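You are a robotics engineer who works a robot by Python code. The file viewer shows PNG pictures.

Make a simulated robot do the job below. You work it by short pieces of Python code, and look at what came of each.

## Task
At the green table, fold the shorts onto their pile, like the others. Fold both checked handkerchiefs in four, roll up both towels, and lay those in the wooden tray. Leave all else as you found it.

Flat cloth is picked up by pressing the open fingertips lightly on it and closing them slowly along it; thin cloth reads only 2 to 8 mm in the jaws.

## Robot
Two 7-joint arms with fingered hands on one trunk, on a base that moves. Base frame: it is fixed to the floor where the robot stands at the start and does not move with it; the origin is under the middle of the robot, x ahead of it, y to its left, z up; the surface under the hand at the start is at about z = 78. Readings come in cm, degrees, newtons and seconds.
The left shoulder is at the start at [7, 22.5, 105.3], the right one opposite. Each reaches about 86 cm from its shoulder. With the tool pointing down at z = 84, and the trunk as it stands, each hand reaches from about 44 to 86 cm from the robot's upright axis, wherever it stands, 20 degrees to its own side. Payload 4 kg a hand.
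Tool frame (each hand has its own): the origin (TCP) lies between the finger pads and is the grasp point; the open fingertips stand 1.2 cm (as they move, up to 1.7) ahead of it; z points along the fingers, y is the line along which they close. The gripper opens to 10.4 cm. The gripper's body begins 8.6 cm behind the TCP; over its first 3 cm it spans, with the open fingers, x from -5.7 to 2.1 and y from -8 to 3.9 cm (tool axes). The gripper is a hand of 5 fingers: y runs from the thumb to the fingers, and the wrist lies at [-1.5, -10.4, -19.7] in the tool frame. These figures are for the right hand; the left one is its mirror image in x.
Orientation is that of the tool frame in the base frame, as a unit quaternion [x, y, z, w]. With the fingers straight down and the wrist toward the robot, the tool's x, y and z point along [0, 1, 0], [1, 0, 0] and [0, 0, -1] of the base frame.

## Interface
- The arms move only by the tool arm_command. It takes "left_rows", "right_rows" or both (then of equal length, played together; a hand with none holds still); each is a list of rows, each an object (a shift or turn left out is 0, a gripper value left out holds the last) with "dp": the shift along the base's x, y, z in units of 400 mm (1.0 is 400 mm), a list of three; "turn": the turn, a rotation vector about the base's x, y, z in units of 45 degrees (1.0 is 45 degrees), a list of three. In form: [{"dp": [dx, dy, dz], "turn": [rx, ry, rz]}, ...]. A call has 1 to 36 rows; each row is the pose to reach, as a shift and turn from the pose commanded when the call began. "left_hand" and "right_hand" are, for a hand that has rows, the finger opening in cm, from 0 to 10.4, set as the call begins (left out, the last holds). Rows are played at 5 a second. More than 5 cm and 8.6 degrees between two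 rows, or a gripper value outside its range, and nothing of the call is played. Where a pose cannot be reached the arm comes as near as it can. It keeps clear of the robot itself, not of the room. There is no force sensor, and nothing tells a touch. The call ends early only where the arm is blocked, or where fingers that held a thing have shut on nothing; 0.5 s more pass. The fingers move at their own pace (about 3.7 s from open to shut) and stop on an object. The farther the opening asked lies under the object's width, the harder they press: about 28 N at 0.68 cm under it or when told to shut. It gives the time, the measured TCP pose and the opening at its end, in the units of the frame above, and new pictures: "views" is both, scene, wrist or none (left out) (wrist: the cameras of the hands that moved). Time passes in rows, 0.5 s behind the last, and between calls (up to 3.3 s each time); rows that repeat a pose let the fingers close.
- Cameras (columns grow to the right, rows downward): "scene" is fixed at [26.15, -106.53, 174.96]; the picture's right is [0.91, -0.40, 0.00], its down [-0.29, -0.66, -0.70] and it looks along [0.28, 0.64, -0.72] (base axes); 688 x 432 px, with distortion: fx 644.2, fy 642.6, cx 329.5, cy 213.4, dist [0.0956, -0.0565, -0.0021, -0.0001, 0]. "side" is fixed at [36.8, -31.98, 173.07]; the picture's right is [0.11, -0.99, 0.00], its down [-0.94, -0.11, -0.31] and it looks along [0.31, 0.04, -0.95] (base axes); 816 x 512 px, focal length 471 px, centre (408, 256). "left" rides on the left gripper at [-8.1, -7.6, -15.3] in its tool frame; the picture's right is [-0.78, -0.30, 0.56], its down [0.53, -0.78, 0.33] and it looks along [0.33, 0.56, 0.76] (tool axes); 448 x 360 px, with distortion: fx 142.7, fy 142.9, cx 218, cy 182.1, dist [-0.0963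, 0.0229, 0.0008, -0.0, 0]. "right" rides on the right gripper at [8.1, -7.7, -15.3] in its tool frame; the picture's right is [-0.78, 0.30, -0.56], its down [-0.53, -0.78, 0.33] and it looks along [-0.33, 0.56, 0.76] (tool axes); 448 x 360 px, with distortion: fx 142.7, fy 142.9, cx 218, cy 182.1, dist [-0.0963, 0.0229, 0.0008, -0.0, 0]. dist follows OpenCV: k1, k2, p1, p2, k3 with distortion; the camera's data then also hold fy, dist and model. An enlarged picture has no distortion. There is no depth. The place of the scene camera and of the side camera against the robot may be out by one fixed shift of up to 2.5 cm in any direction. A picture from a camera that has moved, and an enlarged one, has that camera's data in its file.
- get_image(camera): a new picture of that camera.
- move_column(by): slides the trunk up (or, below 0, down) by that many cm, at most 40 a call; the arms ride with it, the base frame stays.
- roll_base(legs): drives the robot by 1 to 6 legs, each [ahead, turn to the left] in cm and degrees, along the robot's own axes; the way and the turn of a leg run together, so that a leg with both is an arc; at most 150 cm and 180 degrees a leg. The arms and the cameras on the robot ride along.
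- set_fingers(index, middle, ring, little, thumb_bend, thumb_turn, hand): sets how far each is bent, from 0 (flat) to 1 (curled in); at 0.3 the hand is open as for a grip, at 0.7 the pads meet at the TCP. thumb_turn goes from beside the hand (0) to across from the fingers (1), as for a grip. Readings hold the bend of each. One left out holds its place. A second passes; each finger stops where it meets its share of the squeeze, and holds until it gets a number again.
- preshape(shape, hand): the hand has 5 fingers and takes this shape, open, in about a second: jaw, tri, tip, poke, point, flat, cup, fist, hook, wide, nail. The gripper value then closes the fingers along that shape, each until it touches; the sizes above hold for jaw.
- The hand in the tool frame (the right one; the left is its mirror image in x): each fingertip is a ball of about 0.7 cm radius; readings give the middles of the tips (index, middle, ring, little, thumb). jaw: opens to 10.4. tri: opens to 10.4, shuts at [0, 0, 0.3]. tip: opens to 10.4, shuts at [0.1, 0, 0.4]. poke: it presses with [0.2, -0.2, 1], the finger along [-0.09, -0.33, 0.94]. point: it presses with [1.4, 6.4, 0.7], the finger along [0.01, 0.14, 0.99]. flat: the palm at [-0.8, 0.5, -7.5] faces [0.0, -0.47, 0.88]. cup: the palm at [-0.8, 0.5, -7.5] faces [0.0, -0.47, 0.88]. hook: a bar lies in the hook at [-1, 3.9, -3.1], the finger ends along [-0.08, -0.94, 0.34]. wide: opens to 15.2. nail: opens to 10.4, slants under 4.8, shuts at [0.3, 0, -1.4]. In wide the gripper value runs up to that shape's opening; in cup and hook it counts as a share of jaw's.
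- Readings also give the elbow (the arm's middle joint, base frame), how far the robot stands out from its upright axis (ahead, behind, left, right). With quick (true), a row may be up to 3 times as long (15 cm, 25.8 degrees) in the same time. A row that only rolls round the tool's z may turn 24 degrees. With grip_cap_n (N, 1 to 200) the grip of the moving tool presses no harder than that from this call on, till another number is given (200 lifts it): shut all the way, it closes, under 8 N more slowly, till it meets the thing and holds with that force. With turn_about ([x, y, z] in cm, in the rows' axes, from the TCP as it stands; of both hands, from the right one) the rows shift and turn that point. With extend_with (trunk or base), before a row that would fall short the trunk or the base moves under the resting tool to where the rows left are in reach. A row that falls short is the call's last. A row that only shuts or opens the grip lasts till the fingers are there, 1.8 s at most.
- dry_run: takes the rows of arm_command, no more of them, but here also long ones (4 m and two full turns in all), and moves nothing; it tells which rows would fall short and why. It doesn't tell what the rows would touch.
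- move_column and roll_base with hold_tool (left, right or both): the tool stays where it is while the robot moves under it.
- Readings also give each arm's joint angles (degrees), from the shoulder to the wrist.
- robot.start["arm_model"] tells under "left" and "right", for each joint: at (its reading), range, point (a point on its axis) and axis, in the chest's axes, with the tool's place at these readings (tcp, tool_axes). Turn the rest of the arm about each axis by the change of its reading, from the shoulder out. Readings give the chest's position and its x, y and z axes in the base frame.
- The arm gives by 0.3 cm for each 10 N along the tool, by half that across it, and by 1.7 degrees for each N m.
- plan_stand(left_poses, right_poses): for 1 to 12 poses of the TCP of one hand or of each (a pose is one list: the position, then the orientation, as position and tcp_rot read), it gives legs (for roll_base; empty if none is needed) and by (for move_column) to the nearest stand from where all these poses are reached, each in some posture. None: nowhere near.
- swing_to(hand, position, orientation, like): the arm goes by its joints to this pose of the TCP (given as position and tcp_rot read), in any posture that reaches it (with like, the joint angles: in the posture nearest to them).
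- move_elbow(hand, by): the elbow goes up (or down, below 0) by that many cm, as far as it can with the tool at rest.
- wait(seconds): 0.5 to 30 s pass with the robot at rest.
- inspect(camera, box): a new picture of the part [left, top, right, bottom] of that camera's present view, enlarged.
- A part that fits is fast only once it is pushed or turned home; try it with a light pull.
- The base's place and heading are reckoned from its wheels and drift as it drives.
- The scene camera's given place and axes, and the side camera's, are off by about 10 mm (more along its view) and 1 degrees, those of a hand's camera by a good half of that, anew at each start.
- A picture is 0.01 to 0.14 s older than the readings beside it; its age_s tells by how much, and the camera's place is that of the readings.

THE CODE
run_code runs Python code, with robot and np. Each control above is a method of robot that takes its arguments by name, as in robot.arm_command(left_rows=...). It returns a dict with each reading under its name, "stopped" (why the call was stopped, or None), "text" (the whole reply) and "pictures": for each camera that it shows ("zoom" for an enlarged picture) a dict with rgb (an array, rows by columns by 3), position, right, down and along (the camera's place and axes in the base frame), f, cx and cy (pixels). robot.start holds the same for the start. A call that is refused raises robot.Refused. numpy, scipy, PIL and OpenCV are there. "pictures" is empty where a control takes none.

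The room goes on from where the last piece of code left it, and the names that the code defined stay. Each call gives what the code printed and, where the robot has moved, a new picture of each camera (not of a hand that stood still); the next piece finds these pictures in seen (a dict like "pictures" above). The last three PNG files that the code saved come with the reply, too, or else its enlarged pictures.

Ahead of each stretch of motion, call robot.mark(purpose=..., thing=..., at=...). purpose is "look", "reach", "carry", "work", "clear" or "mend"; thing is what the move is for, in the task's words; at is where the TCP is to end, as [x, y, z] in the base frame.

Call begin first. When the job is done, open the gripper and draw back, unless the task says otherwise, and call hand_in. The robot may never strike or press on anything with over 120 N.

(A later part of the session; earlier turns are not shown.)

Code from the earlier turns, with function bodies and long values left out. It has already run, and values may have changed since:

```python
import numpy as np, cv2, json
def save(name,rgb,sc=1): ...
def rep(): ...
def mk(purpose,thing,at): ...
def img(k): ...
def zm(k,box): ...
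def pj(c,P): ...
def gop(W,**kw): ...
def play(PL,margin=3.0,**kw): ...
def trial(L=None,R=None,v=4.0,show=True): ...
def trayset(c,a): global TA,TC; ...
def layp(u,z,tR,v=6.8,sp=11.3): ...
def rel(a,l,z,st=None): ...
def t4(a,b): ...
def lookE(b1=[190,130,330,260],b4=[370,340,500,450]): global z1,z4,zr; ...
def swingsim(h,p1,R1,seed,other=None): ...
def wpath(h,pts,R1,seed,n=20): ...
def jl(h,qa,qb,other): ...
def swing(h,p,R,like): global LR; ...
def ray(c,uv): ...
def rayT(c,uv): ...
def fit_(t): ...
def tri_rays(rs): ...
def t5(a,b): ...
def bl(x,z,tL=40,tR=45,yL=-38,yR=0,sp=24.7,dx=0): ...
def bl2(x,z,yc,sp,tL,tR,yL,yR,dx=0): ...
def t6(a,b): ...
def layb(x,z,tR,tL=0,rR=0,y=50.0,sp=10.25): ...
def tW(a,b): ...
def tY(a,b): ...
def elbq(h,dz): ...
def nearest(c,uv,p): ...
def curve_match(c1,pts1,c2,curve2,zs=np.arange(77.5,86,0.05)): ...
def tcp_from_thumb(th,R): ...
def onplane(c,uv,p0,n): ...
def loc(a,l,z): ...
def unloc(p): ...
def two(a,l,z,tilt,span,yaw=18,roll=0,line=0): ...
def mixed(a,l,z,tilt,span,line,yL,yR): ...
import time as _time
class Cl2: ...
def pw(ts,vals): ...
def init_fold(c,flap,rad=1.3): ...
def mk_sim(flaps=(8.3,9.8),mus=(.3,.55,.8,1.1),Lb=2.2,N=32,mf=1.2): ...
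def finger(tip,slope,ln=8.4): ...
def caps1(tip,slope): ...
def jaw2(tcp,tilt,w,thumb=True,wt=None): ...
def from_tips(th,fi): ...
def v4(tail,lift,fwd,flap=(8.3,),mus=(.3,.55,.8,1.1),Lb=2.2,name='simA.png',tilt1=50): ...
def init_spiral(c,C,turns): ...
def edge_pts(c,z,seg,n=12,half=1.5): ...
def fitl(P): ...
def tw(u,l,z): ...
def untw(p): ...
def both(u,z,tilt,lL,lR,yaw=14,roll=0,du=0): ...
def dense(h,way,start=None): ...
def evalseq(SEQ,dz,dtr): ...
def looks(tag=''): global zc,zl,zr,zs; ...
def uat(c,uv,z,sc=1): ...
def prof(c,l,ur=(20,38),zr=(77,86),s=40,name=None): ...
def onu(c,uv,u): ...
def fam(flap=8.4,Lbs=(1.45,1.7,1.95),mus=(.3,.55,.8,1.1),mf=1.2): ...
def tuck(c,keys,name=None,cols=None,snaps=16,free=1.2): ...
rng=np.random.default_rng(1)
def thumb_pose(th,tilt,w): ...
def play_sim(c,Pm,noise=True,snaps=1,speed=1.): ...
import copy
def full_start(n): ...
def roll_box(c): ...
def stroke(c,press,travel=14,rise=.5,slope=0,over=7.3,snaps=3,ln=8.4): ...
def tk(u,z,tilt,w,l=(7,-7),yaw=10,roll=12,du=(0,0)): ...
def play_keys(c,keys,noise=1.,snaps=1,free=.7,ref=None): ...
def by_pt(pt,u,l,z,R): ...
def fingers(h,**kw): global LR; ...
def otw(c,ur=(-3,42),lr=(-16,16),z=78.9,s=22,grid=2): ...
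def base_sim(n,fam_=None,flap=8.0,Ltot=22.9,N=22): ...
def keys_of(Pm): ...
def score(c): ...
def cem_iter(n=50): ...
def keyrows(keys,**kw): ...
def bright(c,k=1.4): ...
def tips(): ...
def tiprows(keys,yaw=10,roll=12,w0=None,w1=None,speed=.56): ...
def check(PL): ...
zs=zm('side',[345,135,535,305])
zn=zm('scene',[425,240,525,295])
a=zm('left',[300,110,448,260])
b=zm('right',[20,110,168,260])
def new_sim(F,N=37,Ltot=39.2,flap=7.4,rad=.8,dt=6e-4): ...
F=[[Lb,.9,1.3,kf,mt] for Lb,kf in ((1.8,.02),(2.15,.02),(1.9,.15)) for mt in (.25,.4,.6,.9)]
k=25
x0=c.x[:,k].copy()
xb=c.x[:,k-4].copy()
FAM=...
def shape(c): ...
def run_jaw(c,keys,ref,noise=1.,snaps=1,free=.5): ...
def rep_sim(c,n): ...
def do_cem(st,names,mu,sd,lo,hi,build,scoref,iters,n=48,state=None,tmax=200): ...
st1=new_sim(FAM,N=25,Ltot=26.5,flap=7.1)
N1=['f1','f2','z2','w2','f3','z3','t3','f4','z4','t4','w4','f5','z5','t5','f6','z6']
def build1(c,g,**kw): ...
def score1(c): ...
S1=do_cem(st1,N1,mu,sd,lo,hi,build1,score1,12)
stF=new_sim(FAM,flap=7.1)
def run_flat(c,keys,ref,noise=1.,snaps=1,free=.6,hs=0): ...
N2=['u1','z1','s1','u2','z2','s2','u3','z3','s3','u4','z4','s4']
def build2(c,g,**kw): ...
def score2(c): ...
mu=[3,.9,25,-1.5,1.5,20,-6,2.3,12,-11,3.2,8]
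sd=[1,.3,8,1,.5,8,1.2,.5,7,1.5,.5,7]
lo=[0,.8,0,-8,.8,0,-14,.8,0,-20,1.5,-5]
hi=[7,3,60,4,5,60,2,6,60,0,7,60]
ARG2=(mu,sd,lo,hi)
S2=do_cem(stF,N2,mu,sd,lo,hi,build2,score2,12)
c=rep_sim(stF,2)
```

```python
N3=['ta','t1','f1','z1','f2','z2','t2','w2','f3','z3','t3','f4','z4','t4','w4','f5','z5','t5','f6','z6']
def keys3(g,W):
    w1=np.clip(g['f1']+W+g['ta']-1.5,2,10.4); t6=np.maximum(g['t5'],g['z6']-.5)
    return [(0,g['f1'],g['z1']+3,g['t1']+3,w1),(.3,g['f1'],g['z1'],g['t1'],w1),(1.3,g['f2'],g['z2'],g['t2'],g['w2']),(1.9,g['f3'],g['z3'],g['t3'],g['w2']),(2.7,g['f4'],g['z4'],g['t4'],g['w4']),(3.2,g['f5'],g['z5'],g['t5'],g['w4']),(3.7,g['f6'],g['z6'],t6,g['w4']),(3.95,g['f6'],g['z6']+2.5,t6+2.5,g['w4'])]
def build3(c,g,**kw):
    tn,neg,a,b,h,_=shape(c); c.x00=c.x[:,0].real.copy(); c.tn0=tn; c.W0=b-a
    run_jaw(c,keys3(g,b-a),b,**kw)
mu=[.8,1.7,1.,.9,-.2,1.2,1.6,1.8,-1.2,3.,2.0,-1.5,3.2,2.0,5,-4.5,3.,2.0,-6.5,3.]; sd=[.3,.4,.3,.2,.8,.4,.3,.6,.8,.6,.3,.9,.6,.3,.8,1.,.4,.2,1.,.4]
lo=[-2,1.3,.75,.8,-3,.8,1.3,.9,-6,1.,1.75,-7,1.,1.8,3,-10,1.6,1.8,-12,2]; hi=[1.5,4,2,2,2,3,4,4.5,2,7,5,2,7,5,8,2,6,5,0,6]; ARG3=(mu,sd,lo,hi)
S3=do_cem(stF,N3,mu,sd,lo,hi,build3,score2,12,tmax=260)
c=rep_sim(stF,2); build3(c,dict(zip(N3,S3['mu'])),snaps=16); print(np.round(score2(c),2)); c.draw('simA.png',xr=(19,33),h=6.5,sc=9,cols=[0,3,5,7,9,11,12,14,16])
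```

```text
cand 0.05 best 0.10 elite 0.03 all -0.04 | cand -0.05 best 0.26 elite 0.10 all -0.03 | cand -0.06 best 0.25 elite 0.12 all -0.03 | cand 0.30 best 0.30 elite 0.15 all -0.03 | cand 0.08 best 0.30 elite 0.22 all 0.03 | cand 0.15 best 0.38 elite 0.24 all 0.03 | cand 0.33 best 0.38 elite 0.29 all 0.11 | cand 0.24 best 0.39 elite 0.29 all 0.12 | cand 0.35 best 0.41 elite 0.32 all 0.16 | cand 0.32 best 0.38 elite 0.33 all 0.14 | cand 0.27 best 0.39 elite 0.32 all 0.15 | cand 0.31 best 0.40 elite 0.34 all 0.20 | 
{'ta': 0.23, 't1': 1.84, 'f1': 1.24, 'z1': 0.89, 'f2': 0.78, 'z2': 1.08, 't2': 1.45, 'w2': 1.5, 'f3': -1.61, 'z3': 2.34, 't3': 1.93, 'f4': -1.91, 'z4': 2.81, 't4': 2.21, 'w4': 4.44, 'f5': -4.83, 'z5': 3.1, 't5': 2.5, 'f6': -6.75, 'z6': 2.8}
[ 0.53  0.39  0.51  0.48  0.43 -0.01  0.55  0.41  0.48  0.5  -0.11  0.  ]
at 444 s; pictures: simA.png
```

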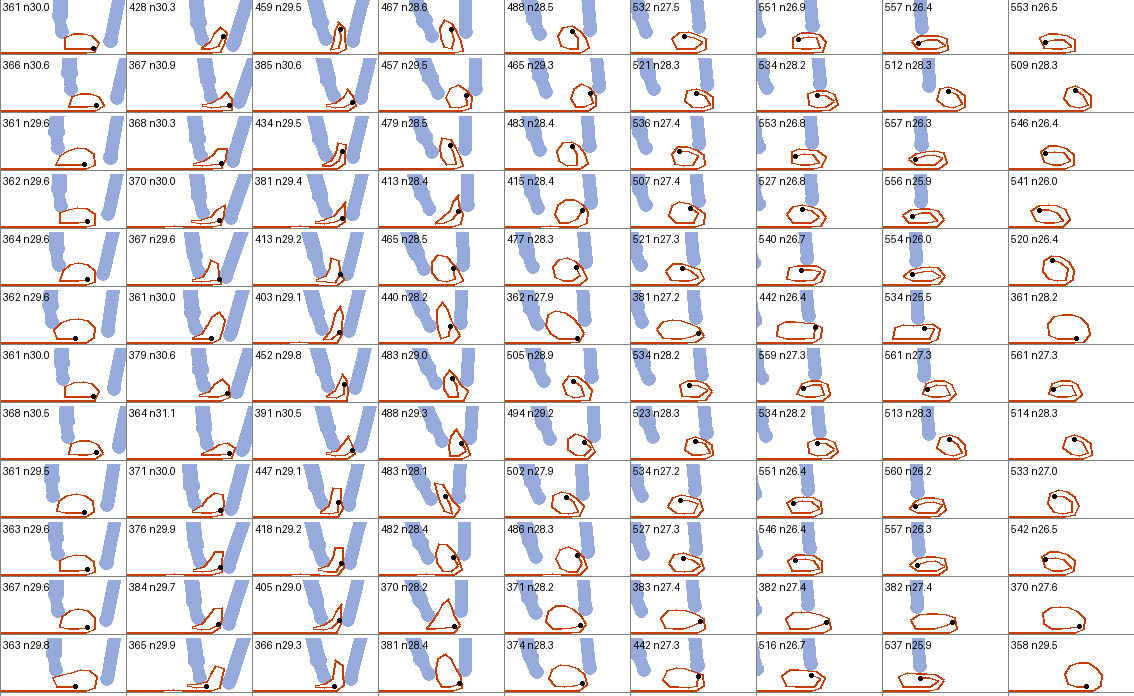

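```python
def sub(c,idx):
    d=copy.copy(c); d.log=[]; d.nb=len(idx); d.capold=None; d.k=0
    for k,v in c.__dict__.items():
        if isinstance(v,np.ndarray) and v.shape[:1]==(c.nb,) and k!='ok': setattr(d,k,v[idx].copy())
    return d
tn=shape(c)[0]; st3=sub(c,[i for i in range(12) if tn[i]>480][:6]); print(np.round(shape(st3),1))
mu,sd,lo,hi=ARG2
S2b=do_cem(st3,N2,[3.5,.9,27,-1.5,1.8,18,-6,2.6,10,-11,3.2,8],sd,lo,hi,build2,score2,9,tmax=130)
c=rep_sim(st3,1); build2(c,dict(zip(N2,S2b['mu'])),snaps=8); print(np.round(score2(c),2)); c.draw('simA.png',xr=(12,30),h=6,sc=8)
mu,sd,lo,hi=ARG3
S3b=do_cem(st3,N3,S3['mu']+np.array([.5,0,0,0,0,0,0,.5,0,.3,0,0,.3,0,.5,-.3,.3,0,-.8,.4]),np.array(sd)*.8,lo,hi,build3,score2,7,tmax=130)
c=rep_sim(st3,1); build3(c,dict(zip(N3,S3b['mu'])),snaps=16); print(np.round(score2(c),2)); c.draw('simB.png',xr=(15,29),h=6.5,sc=9,cols=[0,3,5,7,9,11,12,14,16]); st4=sub(c,list(range(6)))
```

```text
[[553.1 509.2 546.  541.7 520.6 561.2]
 [  1.3   1.8   1.6   1.3   2.    1.2]
 [ 22.3  24.9  22.4  21.3  22.6  23.3]
 [ 26.7  28.5  26.6  26.2  26.6  27.5]
 [  2.4   3.    2.8   2.7   3.5   2.5]
 [ 26.5  28.6  26.5  26.5  26.5  27.5]]
cand -0.13 best 0.28 elite -0.03 all -0.36 | cand 0.04 best 0.09 elite 0.02 all -0.15 | cand -0.08 best 0.37 elite 0.14 all -0.06 | cand 0.02 best 0.29 elite 0.13 all -0.04 | cand 0.09 best 0.43 elite 0.27 all -0.00 | 
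{'u1': 3.89, 'z1': 1.07, 's1': 24.69, 'u2': -0.89, 'z2': 2.58, 's2': 22.66, 'u3': -5.92, 'z3': 3.18, 's3': 14.09, 'u4': -11.52, 'z4': 3.46, 's4': 15.07}
[-0.1  -0.61  1.    0.46 -0.04 -0.1 ]
cand 0.03 best 0.35 elite 0.25 all -0.01 | cand 0.28 best 0.29 elite 0.25 all 0.07 | cand 0.32 best 0.33 elite 0.30 all 0.12 | cand 0.18 best 0.40 elite 0.35 all 0.15 | cand 0.32 best 0.39 elite 0.32 all 0.18 | 
{'ta': 0.64, 't1': 2.3, 'f1': 1.16, 'z1': 0.88, 'f2': 0.6, 'z2': 1.16, 't2': 1.56, 'w2': 2.18, 'f3': -0.8, 'z3': 2.55, 't3': 1.96, 'f4': -1.43, 'z4': 2.67, 't4': 2.26, 'w4': 4.3, 'f5': -4.33, 'z5': 3.24, 't5': 2.43, 'f6': -7.9, 'z6': 3.26}
[ 0.45  0.57  0.42  0.54 -0.02  0.45]
at 444 s; pictures: simA.png, simB.png
```

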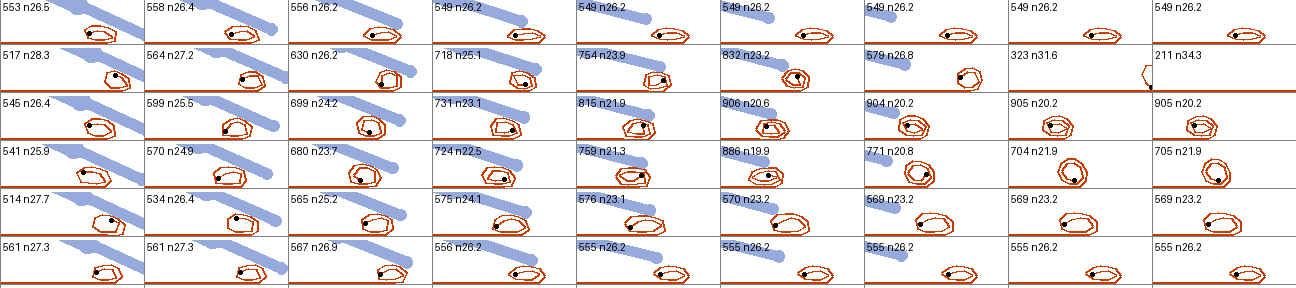

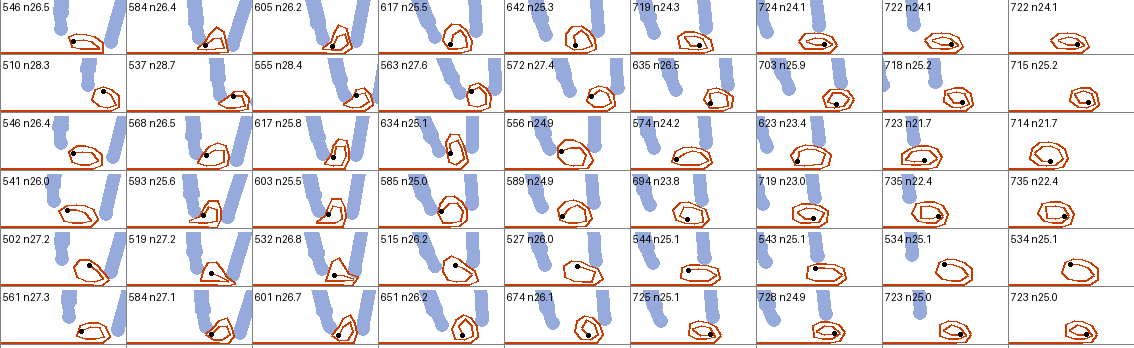

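```python
zl=zm('left',[190,130,448,360]); zr=zm('right',[0,130,258,360])
save('a.png',np.vstack([otw(c_,ur=(14,28),z=79.0,s=30) for c_ in (zl,zr)]),1)
LW=(8.7,-8.7)
W=[tk(20.6,3.3,6,6.6,l=LW),tk(19.5,2.0,8,6.2,l=LW),tk(19.45,.95,9,6,l=LW),tk(27.2,.95,9,6,l=LW),tk(27.1,1.3,2,6,l=LW),tk(31.6,1.3,2,.9,l=LW)]
for k in (4,5,6): trial([w[0] for w in W[:k]],[w[1] for w in W[:k]],v=1.2)
```

```text
13 rows: every row is in reach
    left [  87.   12. -116.   46.   95.  -21.   32.] [ 49.  38. 108.] (np.float64(10.9), 'elbow/wallL', 5)
    right [  85.   20. -110.   56.   68.  -27.   56.] [ 75. -16. 107.] (np.float64(14.0), 'wrist/green', 12)
14 rows: every row is in reach
    left [  84.    8. -108.   33.  105.  -33.   14.] [ 51.  35. 106.] (np.float64(10.9), 'elbow/wallL', 5)
    right [  85.   16. -107.   47.   87.  -33.   35.] [ 74. -14. 107.] (np.float64(14.0), 'wrist/green', 11)
16 rows: every row is in reach
    left [  80.    1. -101.   17.  111.  -36.   -1.] [ 52.  32. 105.] (np.float64(10.9), 'elbow/wallL', 5)
    right [  83.   13. -104.   39.   91.  -32.   28.] [ 74. -13. 106.] (np.float64(14.0), 'wrist/green', 11)
at 444 s; pictures: scene, side, a.png
```

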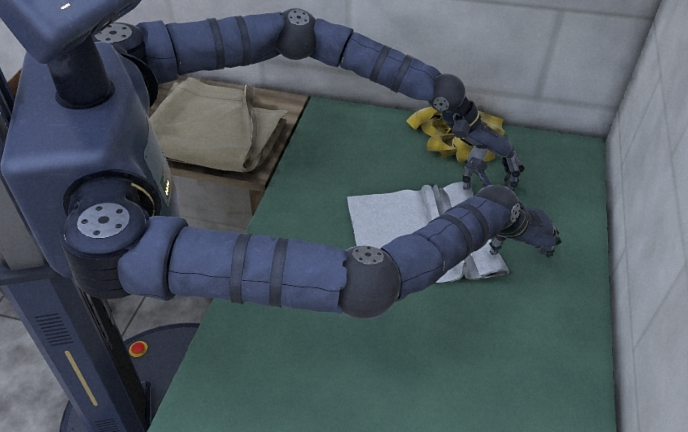

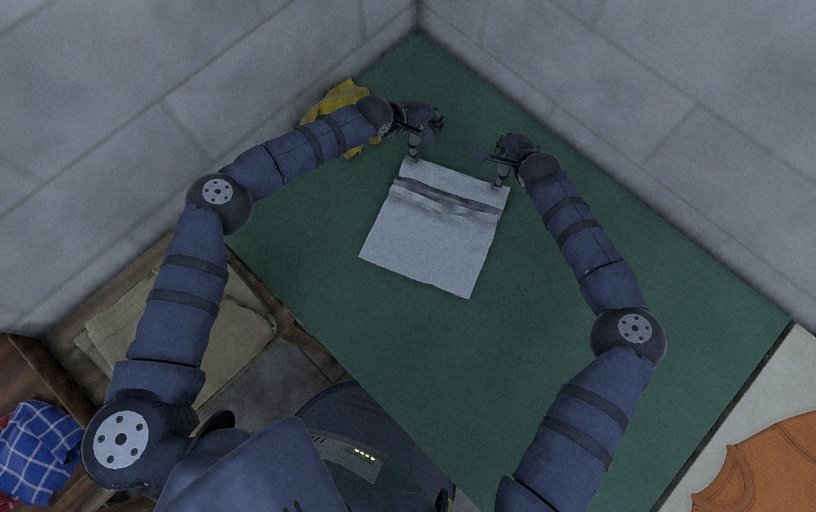

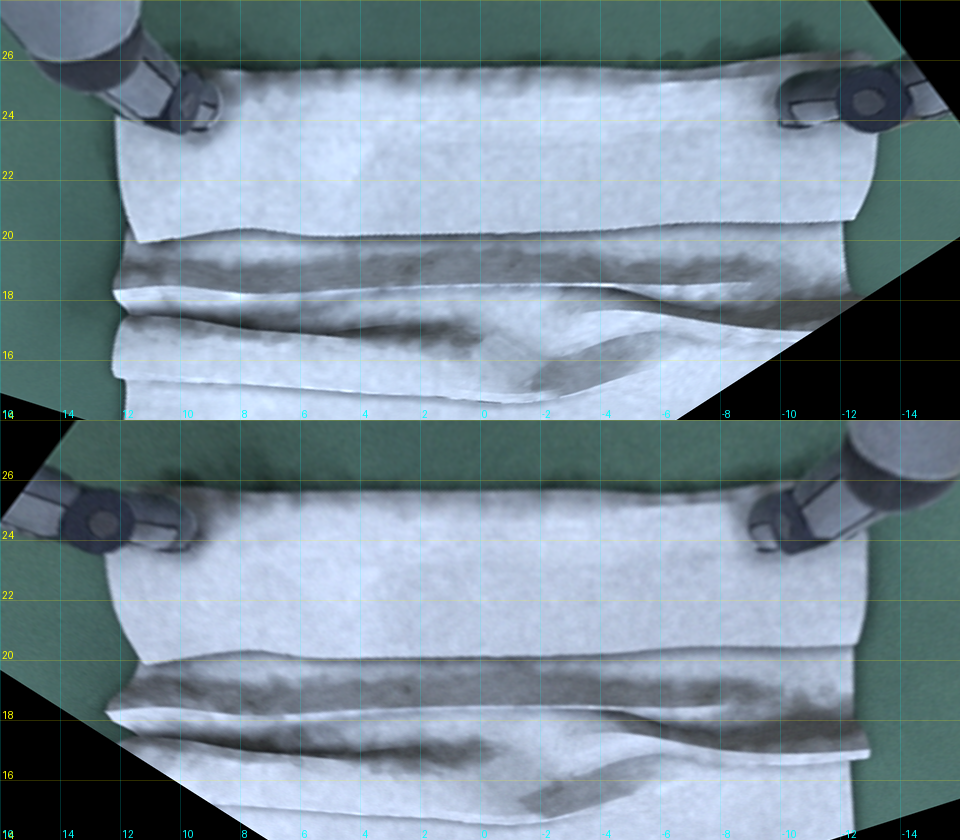

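```python
DU=(-.05,.1)
W=[tk(20.5,3.3,6,6.6,l=LW,du=DU),tk(19.6,2.0,8,6.2,l=LW,du=DU),tk(19.5,.95,9,6,l=LW,du=DU),tk(20.0,.92,9,6,l=LW,du=DU),tk(27.3,.92,9,6,l=LW,du=DU)]
mk('mend','white towel',W[-1][1][0])
gop(W,v=[1.5,.9,.7,.6,1.0],lh=6,rh=6,margin=2)
rep(); tips()
def tops(ur=(12,36),z=79.0,cams=('side','left','right'),s=26):
    global zs,zl,zr,zn
    zs=zm('side',[345,105,555,305]); zl=zm('left',[170,90,448,360]); zr=zm('right',[0,90,278,360])
    save('top.png',np.vstack([otw({'side':zs,'left':zl,'right':zr}[k],ur=ur,z=z,s=s) for k in cams]),1)
def endview(u,l=-12.2,hw=9):
    global zn
    uv=pj(img('scene'),tw(u,l,79.5)); zn=zm('scene',[int(uv[0]-50),int(uv[1]-32),int(uv[0]+50),int(uv[1]+31)])
    save('pr.png',prof(zn,l,ur=(u-hw,u+hw),zr=(77,85),s=50),1)
tops(ur=(-3,36),cams=('side',),s=22); endview(27)
```

```text
left [92.97 35.29 80.09] ytr [ 12.6   9.6 -11.9] err [ 0.04 -0.06 -0.07] w 5.83 q [  86.   12. -114.   45.   94.  -22.   31.] elb [ 49.  38. 107.]
right [99.38 20.22 80.1 ] ytr [32.7  9.6 12.1] err [-0.07  0.06 -0.06] w 5.98 q [  85.   20. -110.   55.   70.  -26.   55.] elb [ 75. -16. 107.]
stand [ 26.17  -4.7   26.25 110.62] t 447.2 stopped: None
[[34.5, 7.0, 2.3], [34.8, 8.6, 1.8], [35.2, 10.3, 1.8], [35.4, 12.1, 2.8], [27.2, 8.6, 1.1]]
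[[34.6, -7.0, 2.2], [35.0, -8.7, 1.9], [35.2, -10.2, 2.0], [35.1, -12.0, 2.7], [27.3, -8.6, 1.0]]
at 447 s; pictures: scene, right, left, side, top.png, pr.png
```

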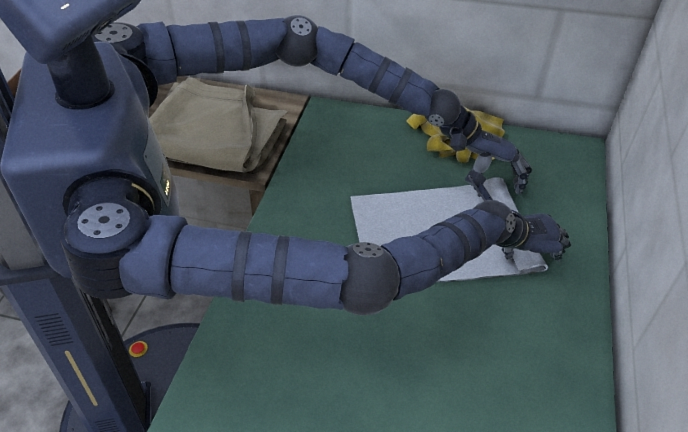

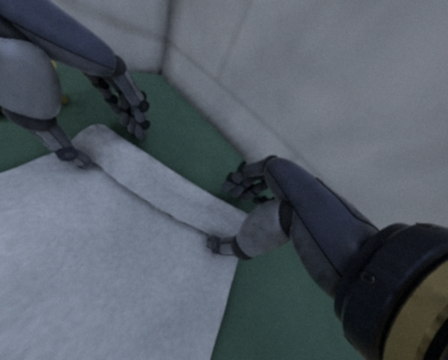

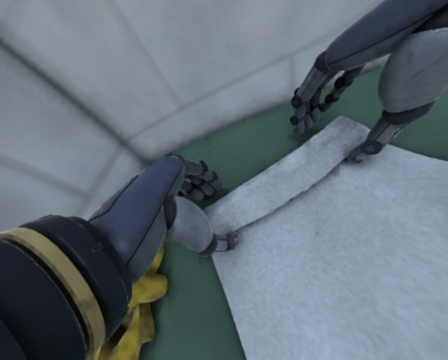

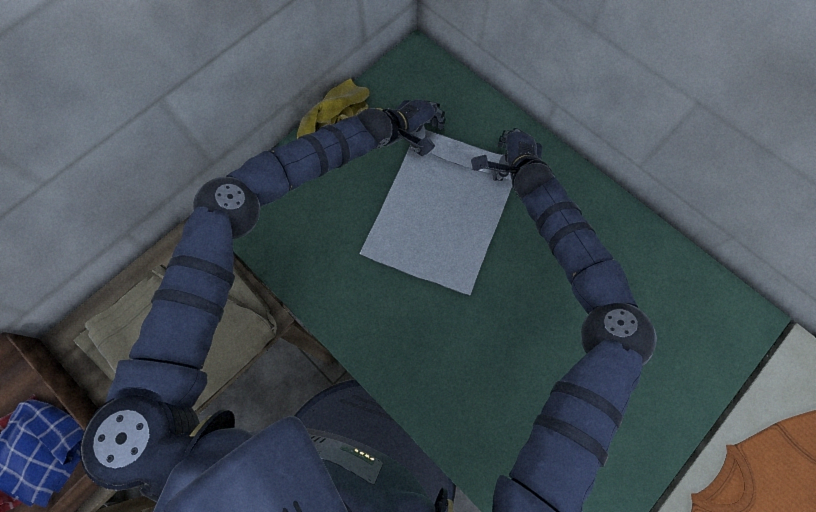

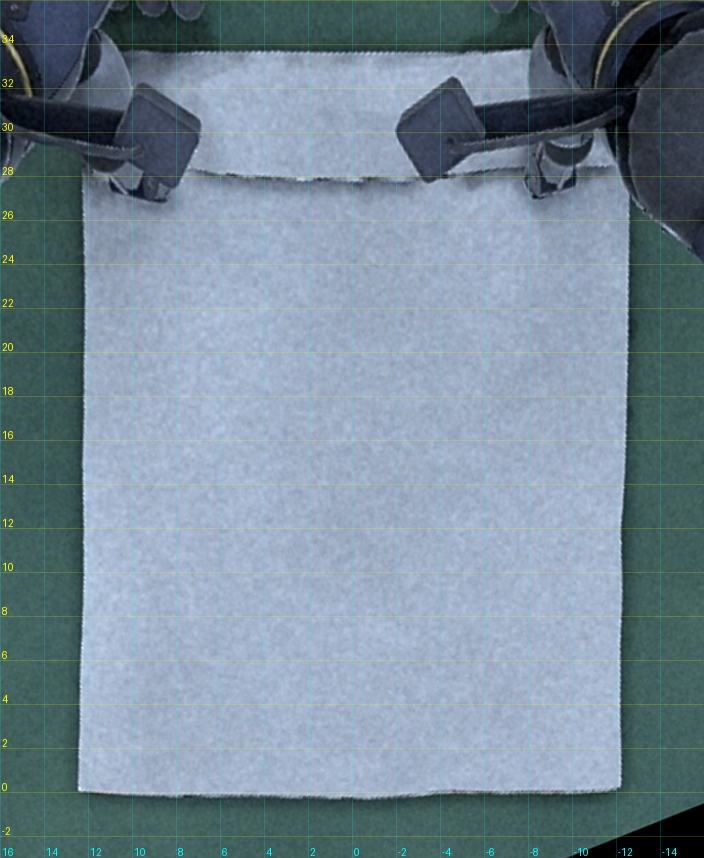

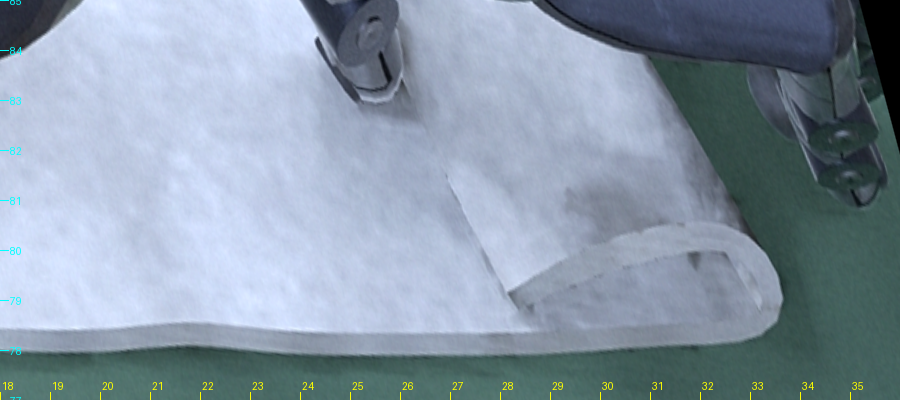

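```python
KW=dict(l=LW,du=(0,.1))
mk('work','white towel',tk(31.3,1.3,1,1.1,**KW)[1][0])
PL=keyrows([(0,27.3,.92,9,6),(2,27.3,1.3,-1.5,6)],**KW); play(PL,margin=2)
PL=keyrows([(0,27.3,1.3,-1.5,6),(8.5,31.25,1.3,1,1.1),(9,31.3,1.3,1,1.1)],**KW); check(PL)
play(PL,lh=1.3,rh=1.3,margin=2)
rep(); tips()
def close_look(u):
    global a,b,zn
    cl=img('left'); cr=img('right'); out=[]
    for c_,k in ((cl,'left'),(cr,'right')):
        P=np.array([pj(c_,tw(uu,l,z)) for uu in (u-4,u+3) for l in (-13,0,13) for z in (78.2,82)]); lo_=np.clip(P.min(0),0,[440,350]); hi_=np.clip(P.max(0),10,[448,360])
        out.append(zm(k,[int(lo_[0]),int(lo_[1]),int(hi_[0]),int(hi_[1])]))
    a,b=out; save('a.png',np.hstack([bright(a,1.3),bright(b,1.3)]),1.8); endview(u)
close_look(31); tops(ur=(22,37),cams=('side','left'))
```

```text
left step 0.2 cm 0.6 deg [ 80.  -1. -98.  12. 110. -38.  -4.] [ 53.  30. 104.] (np.float64(15.2), 'cam/green', 8)
right step 0.2 cm 0.6 deg [  82.   13. -102.   37.   92.  -34.   25.] [ 74. -12. 106.] (np.float64(15.2), 'cam/green', 8)
left [94.4  36.3  79.86] ytr [ 12.8   3.2 -12. ] err [ 0.01  0.02 -0.13] w 0.65 q [ 80.  -1. -98.  12. 110. -38.  -3.] elb [ 53.  31. 104.]
right [101.09  20.59  79.92] ytr [32.6  3.  12.3] err [-0.01  0.06 -0.07] w 0.9 q [  82.   12. -101.   37.   92.  -34.   25.] elb [ 74. -12. 106.]
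stand [ 26.19  -4.66  26.25 110.62] t 450.6 stopped: None
[[33.5, 7.7, 1.5], [33.9, 9.4, 1.1], [33.6, 11.2, 1.1], [34.1, 12.8, 1.9], [31.5, 8.7, 1.3]]
[[33.6, -7.7, 1.5], [34.0, -9.4, 1.2], [33.7, -10.9, 1.0], [34.1, -12.8, 2.0], [31.6, -8.6, 1.5]]
at 451 s; pictures: scene, right, left, side, a.png, pr.png, top.png
```

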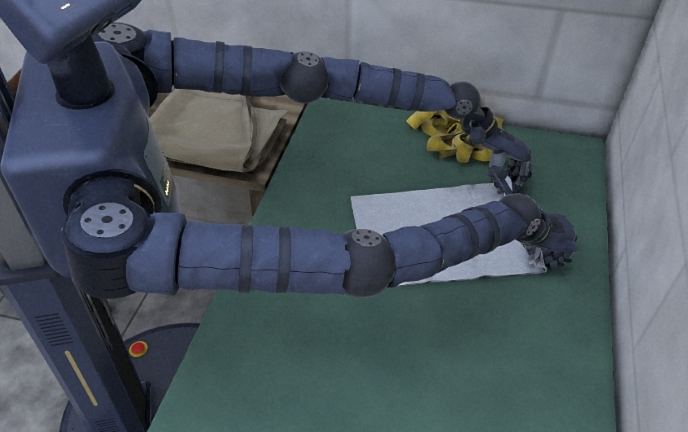

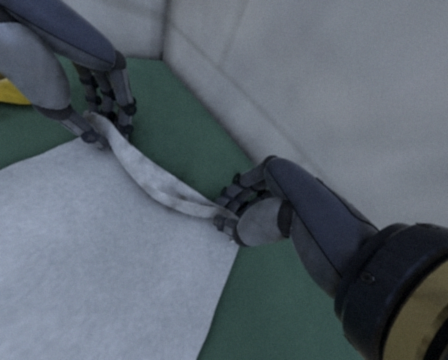

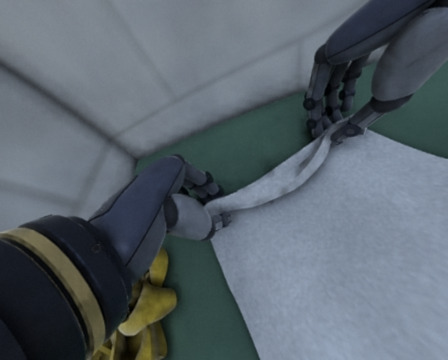

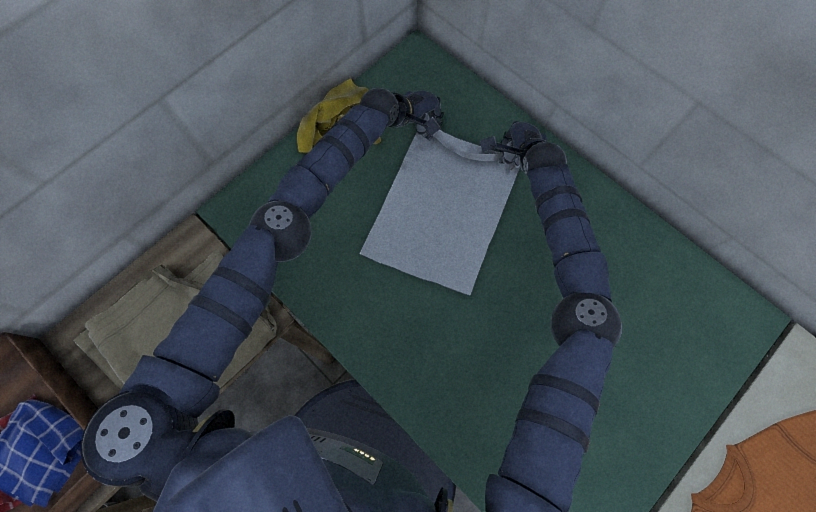

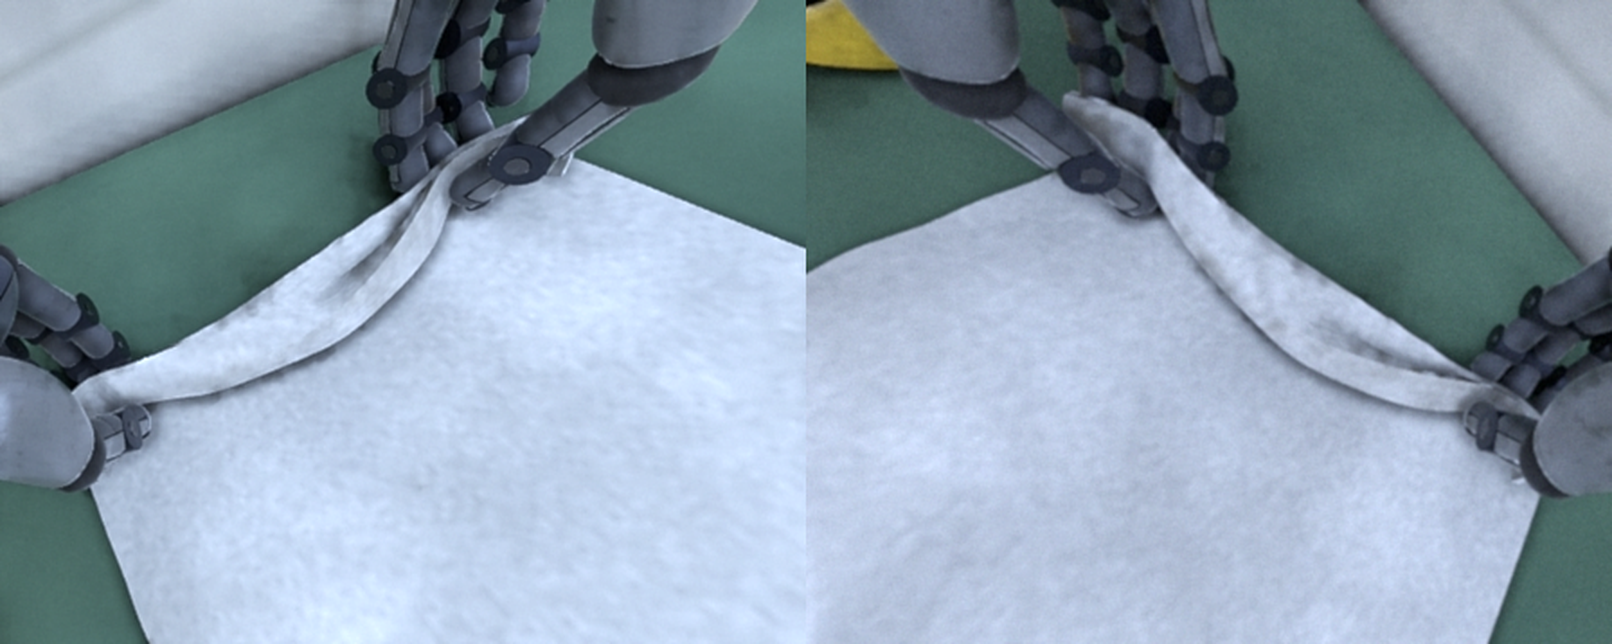

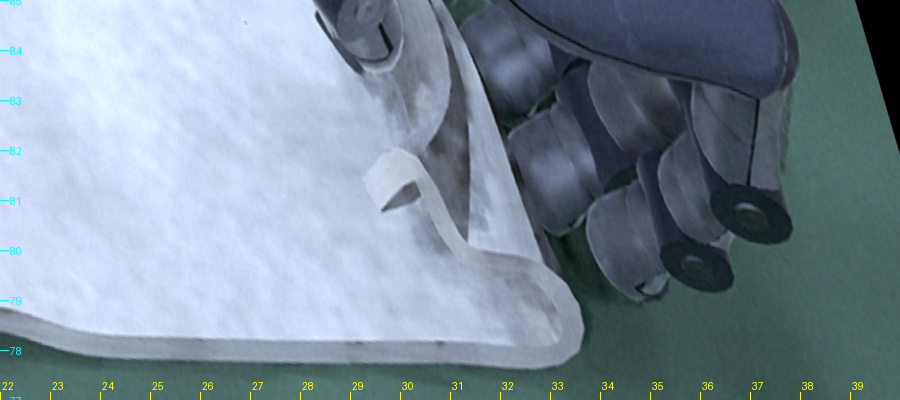

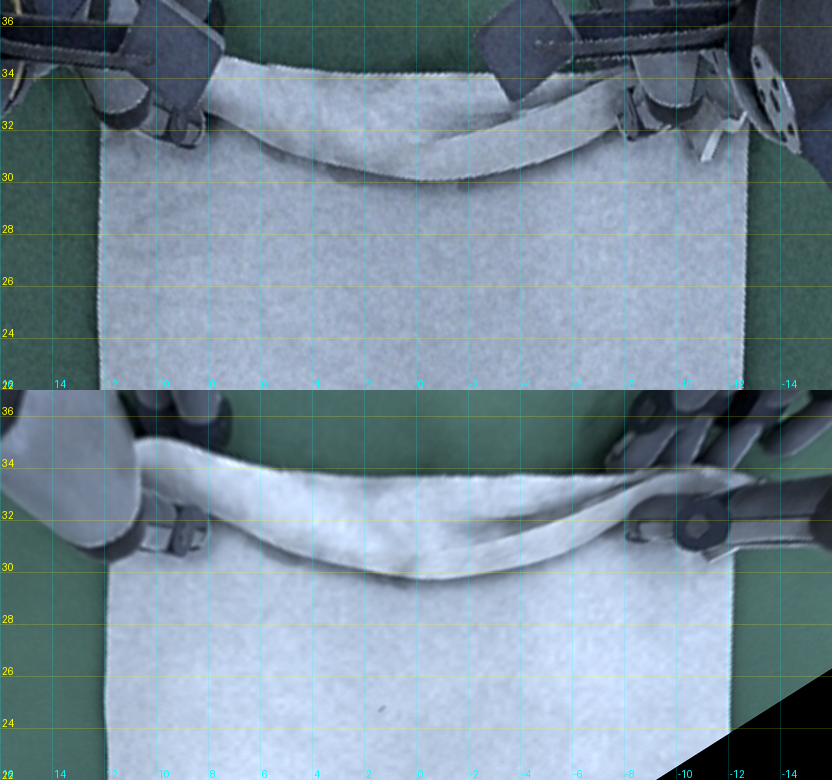

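```python
def keyrows(keys,du=(0,0),lc=0,yaw=10,roll=12):
    "keys: (row, thumb u, thumb z, tilt, w, half spacing); the first is the present state"
    from scipy.interpolate import PchipInterpolator as PI
    K=np.array(keys,float); f=PI(K[:,0],K[:,1:]); PL={'left':[],'right':[]}
    for r in range(1,int(K[-1,0])+1):
        u,z,t,w,l=f(r); t=np.interp(r,K[:,0],K[:,3]); w=np.interp(r,K[:,0],K[:,4]); a,b=tk(u,z,t,w,l=(lc+l,lc-l),du=du,yaw=yaw,roll=roll); PL['left'].append(a); PL['right'].append(b)
    return PL
PL=keyrows([(0,31.3,1.3,1,1.1,8.7),(3,31.2,3.3,20,1.1,9.1),(6,30.3,3.9,43,1.1,9.3),(8,29.2,3.0,44,1.1,9.3),(10,28.5,2.1,40,1.1,9.2)],du=(0,.1)); check(PL)
mk('work','white towel',PL['right'][-1][0])
play(PL,margin=2); rep(); tips(); close_look(29); tops(ur=(21,36),cams=('side',))
```

```text
left step 1.0 cm 7.5 deg [ 58.  26. -76.  71. -22. -27. 102.] [40. 42. 95.] (np.float64(3.0), 'elbow/pile', 7)
right step 1.0 cm 7.5 deg [ 65.  30. -89.  77. -21. -39. 114.] [ 73. -23.  98.] (np.float64(5.1), 'wrist/green', 7)
left [91.11 35.62 81.49] ytr [ 12.7  41.8 -12. ] err [ 0.07 -0.07 -0.01] w 0.43 q [ 56.  25. -72.  71. -21. -27.  98.] elb [40. 41. 94.]
right [98.27 18.58 81.42] ytr [32.9 41.8 12.2] err [-0.04  0.02 -0.08] w 0.97 q [ 63.  30. -87.  77. -22. -39. 113.] elb [ 73. -24.  97.]
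stand [ 26.2   -4.69  26.25 110.54] t 453.9 stopped: None
[[30.2, 8.6, 3.7], [30.5, 10.2, 3.5], [30.1, 11.9, 3.0], [29.6, 13.6, 3.6], [28.6, 9.1, 2.3]]
[[30.6, -8.6, 4.0], [30.8, -10.2, 3.5], [30.9, -11.9, 3.6], [30.6, -13.8, 4.2], [28.6, -9.2, 2.1]]
at 454 s; pictures: scene, right, left, side, a.png, pr.png, top.png
```

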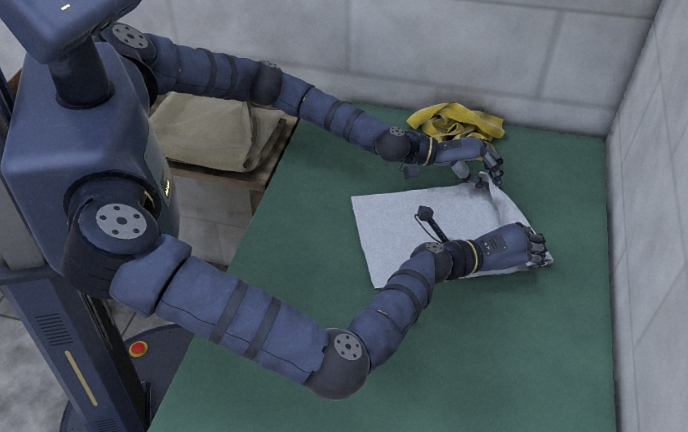

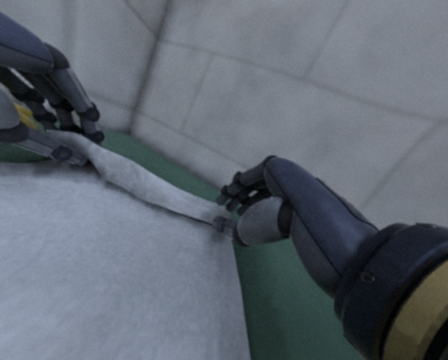

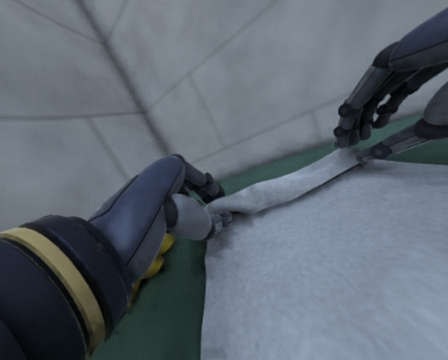

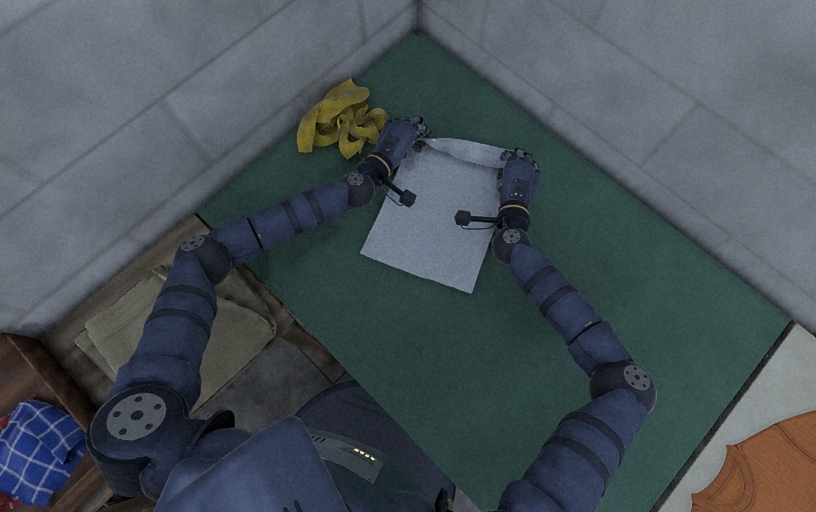

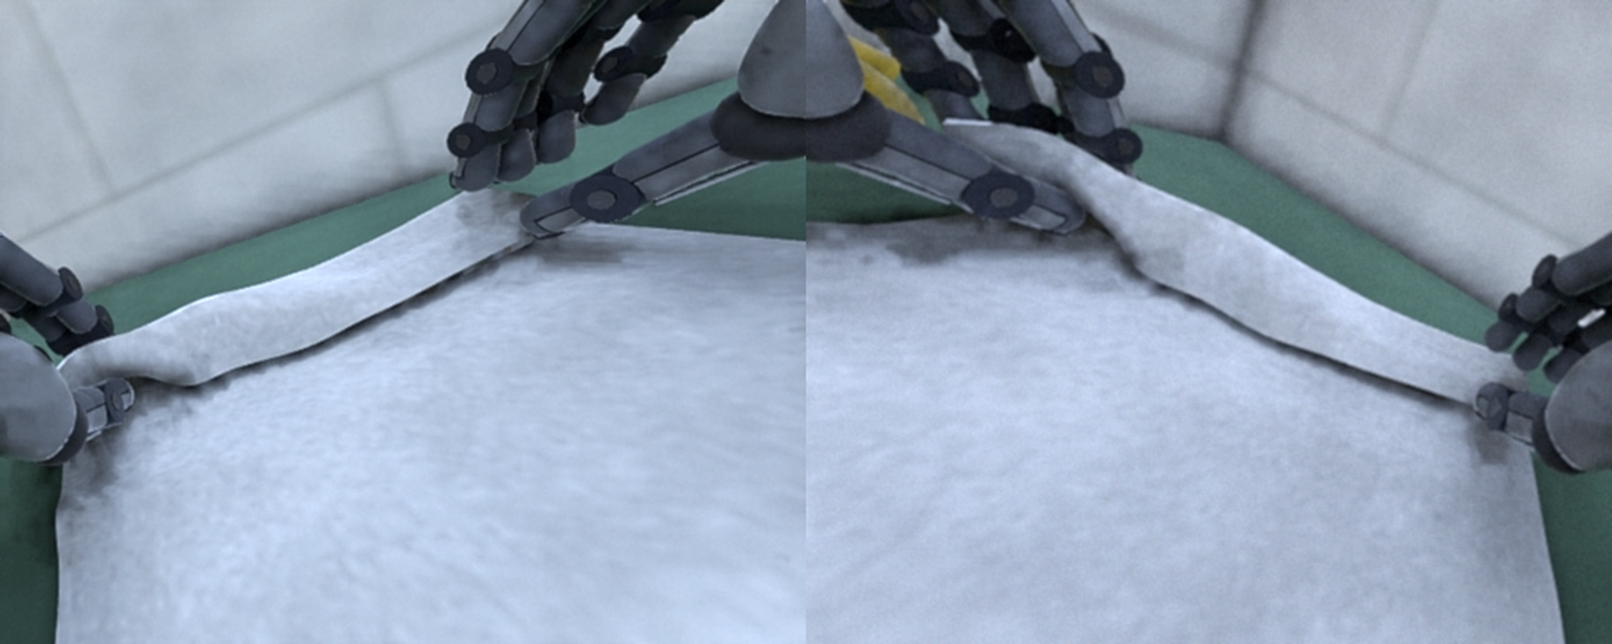

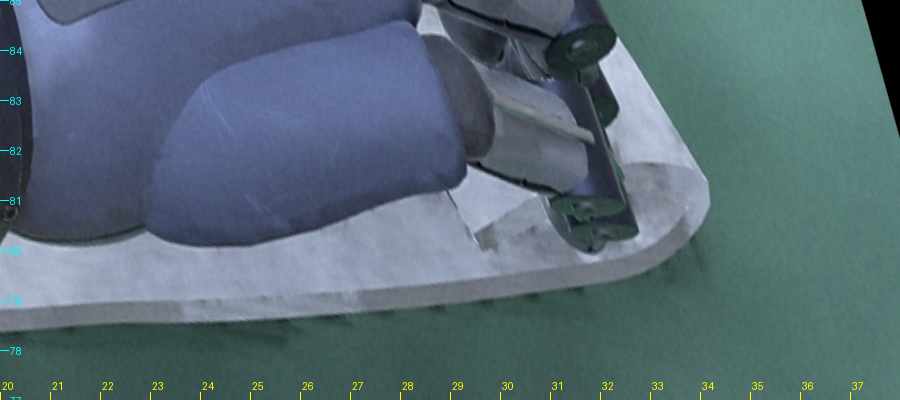

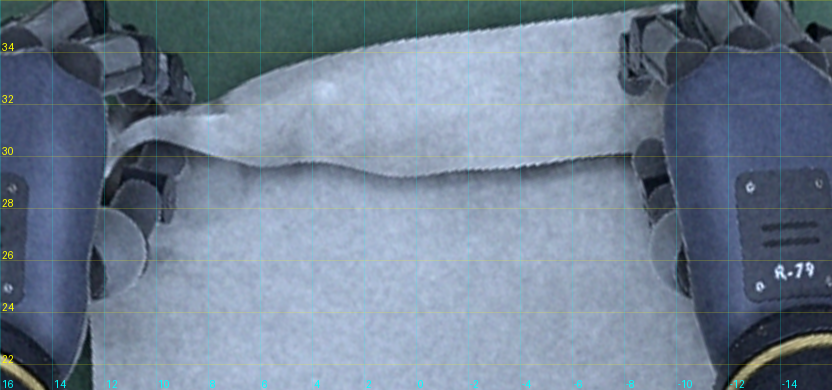

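```python
PL=keyrows([(0,28.6,2.1,40,1.0,9.2),(2,28.7,3.0,27,2.1,8.9),(5,28.8,3.4,8,3.8,8.0),(9,28.8,3.2,0,6,7.6)]); PL={'right':PL['right']}; check(PL)
mk('mend','white towel',PL['right'][-1][0])
play(PL,rh=6,margin=2); rep(); tips(); tops(ur=(23,38),cams=('side','right')); endview(31,l=-11.6)
zs=zm('side',[345,105,555,305]); save('a.png',otw(zs,ur=(-3,38),z=78.7,s=16),1)
```

```text
right step 0.7 cm 6.6 deg [  85.    9. -106.   34.  100.  -37.   23.] [ 73. -10. 107.] (np.float64(8.5), 'wrist/green', 0)
left [91.11 35.59 81.49] ytr [ 12.6  41.8 -12. ] err [ 0.07 -0.1  -0.01] w 0.43 q [ 56.  25. -72.  71. -21. -26.  98.] elb [40. 41. 94.]
right [100.34  21.91  81.8 ] ytr [32.9  0.9 12.2] err [-0.    0.03 -0.06] w 6.12 q [  84.   10. -102.   34.   95.  -39.   22.] elb [ 73. -11. 107.]
stand [ 26.2   -4.71  26.25 110.68] t 456.3 stopped: None
[[30.2, 8.5, 3.7], [30.5, 10.2, 3.5], [30.1, 11.9, 3.0], [29.6, 13.6, 3.6], [28.6, 9.1, 2.3]]
[[36.0, -5.7, 3.4], [36.4, -7.4, 3.1], [36.8, -8.9, 3.1], [37.3, -10.7, 4.0], [28.9, -7.6, 3.3]]
at 456 s; pictures: scene, right, side, top.png, pr.png, a.png
```

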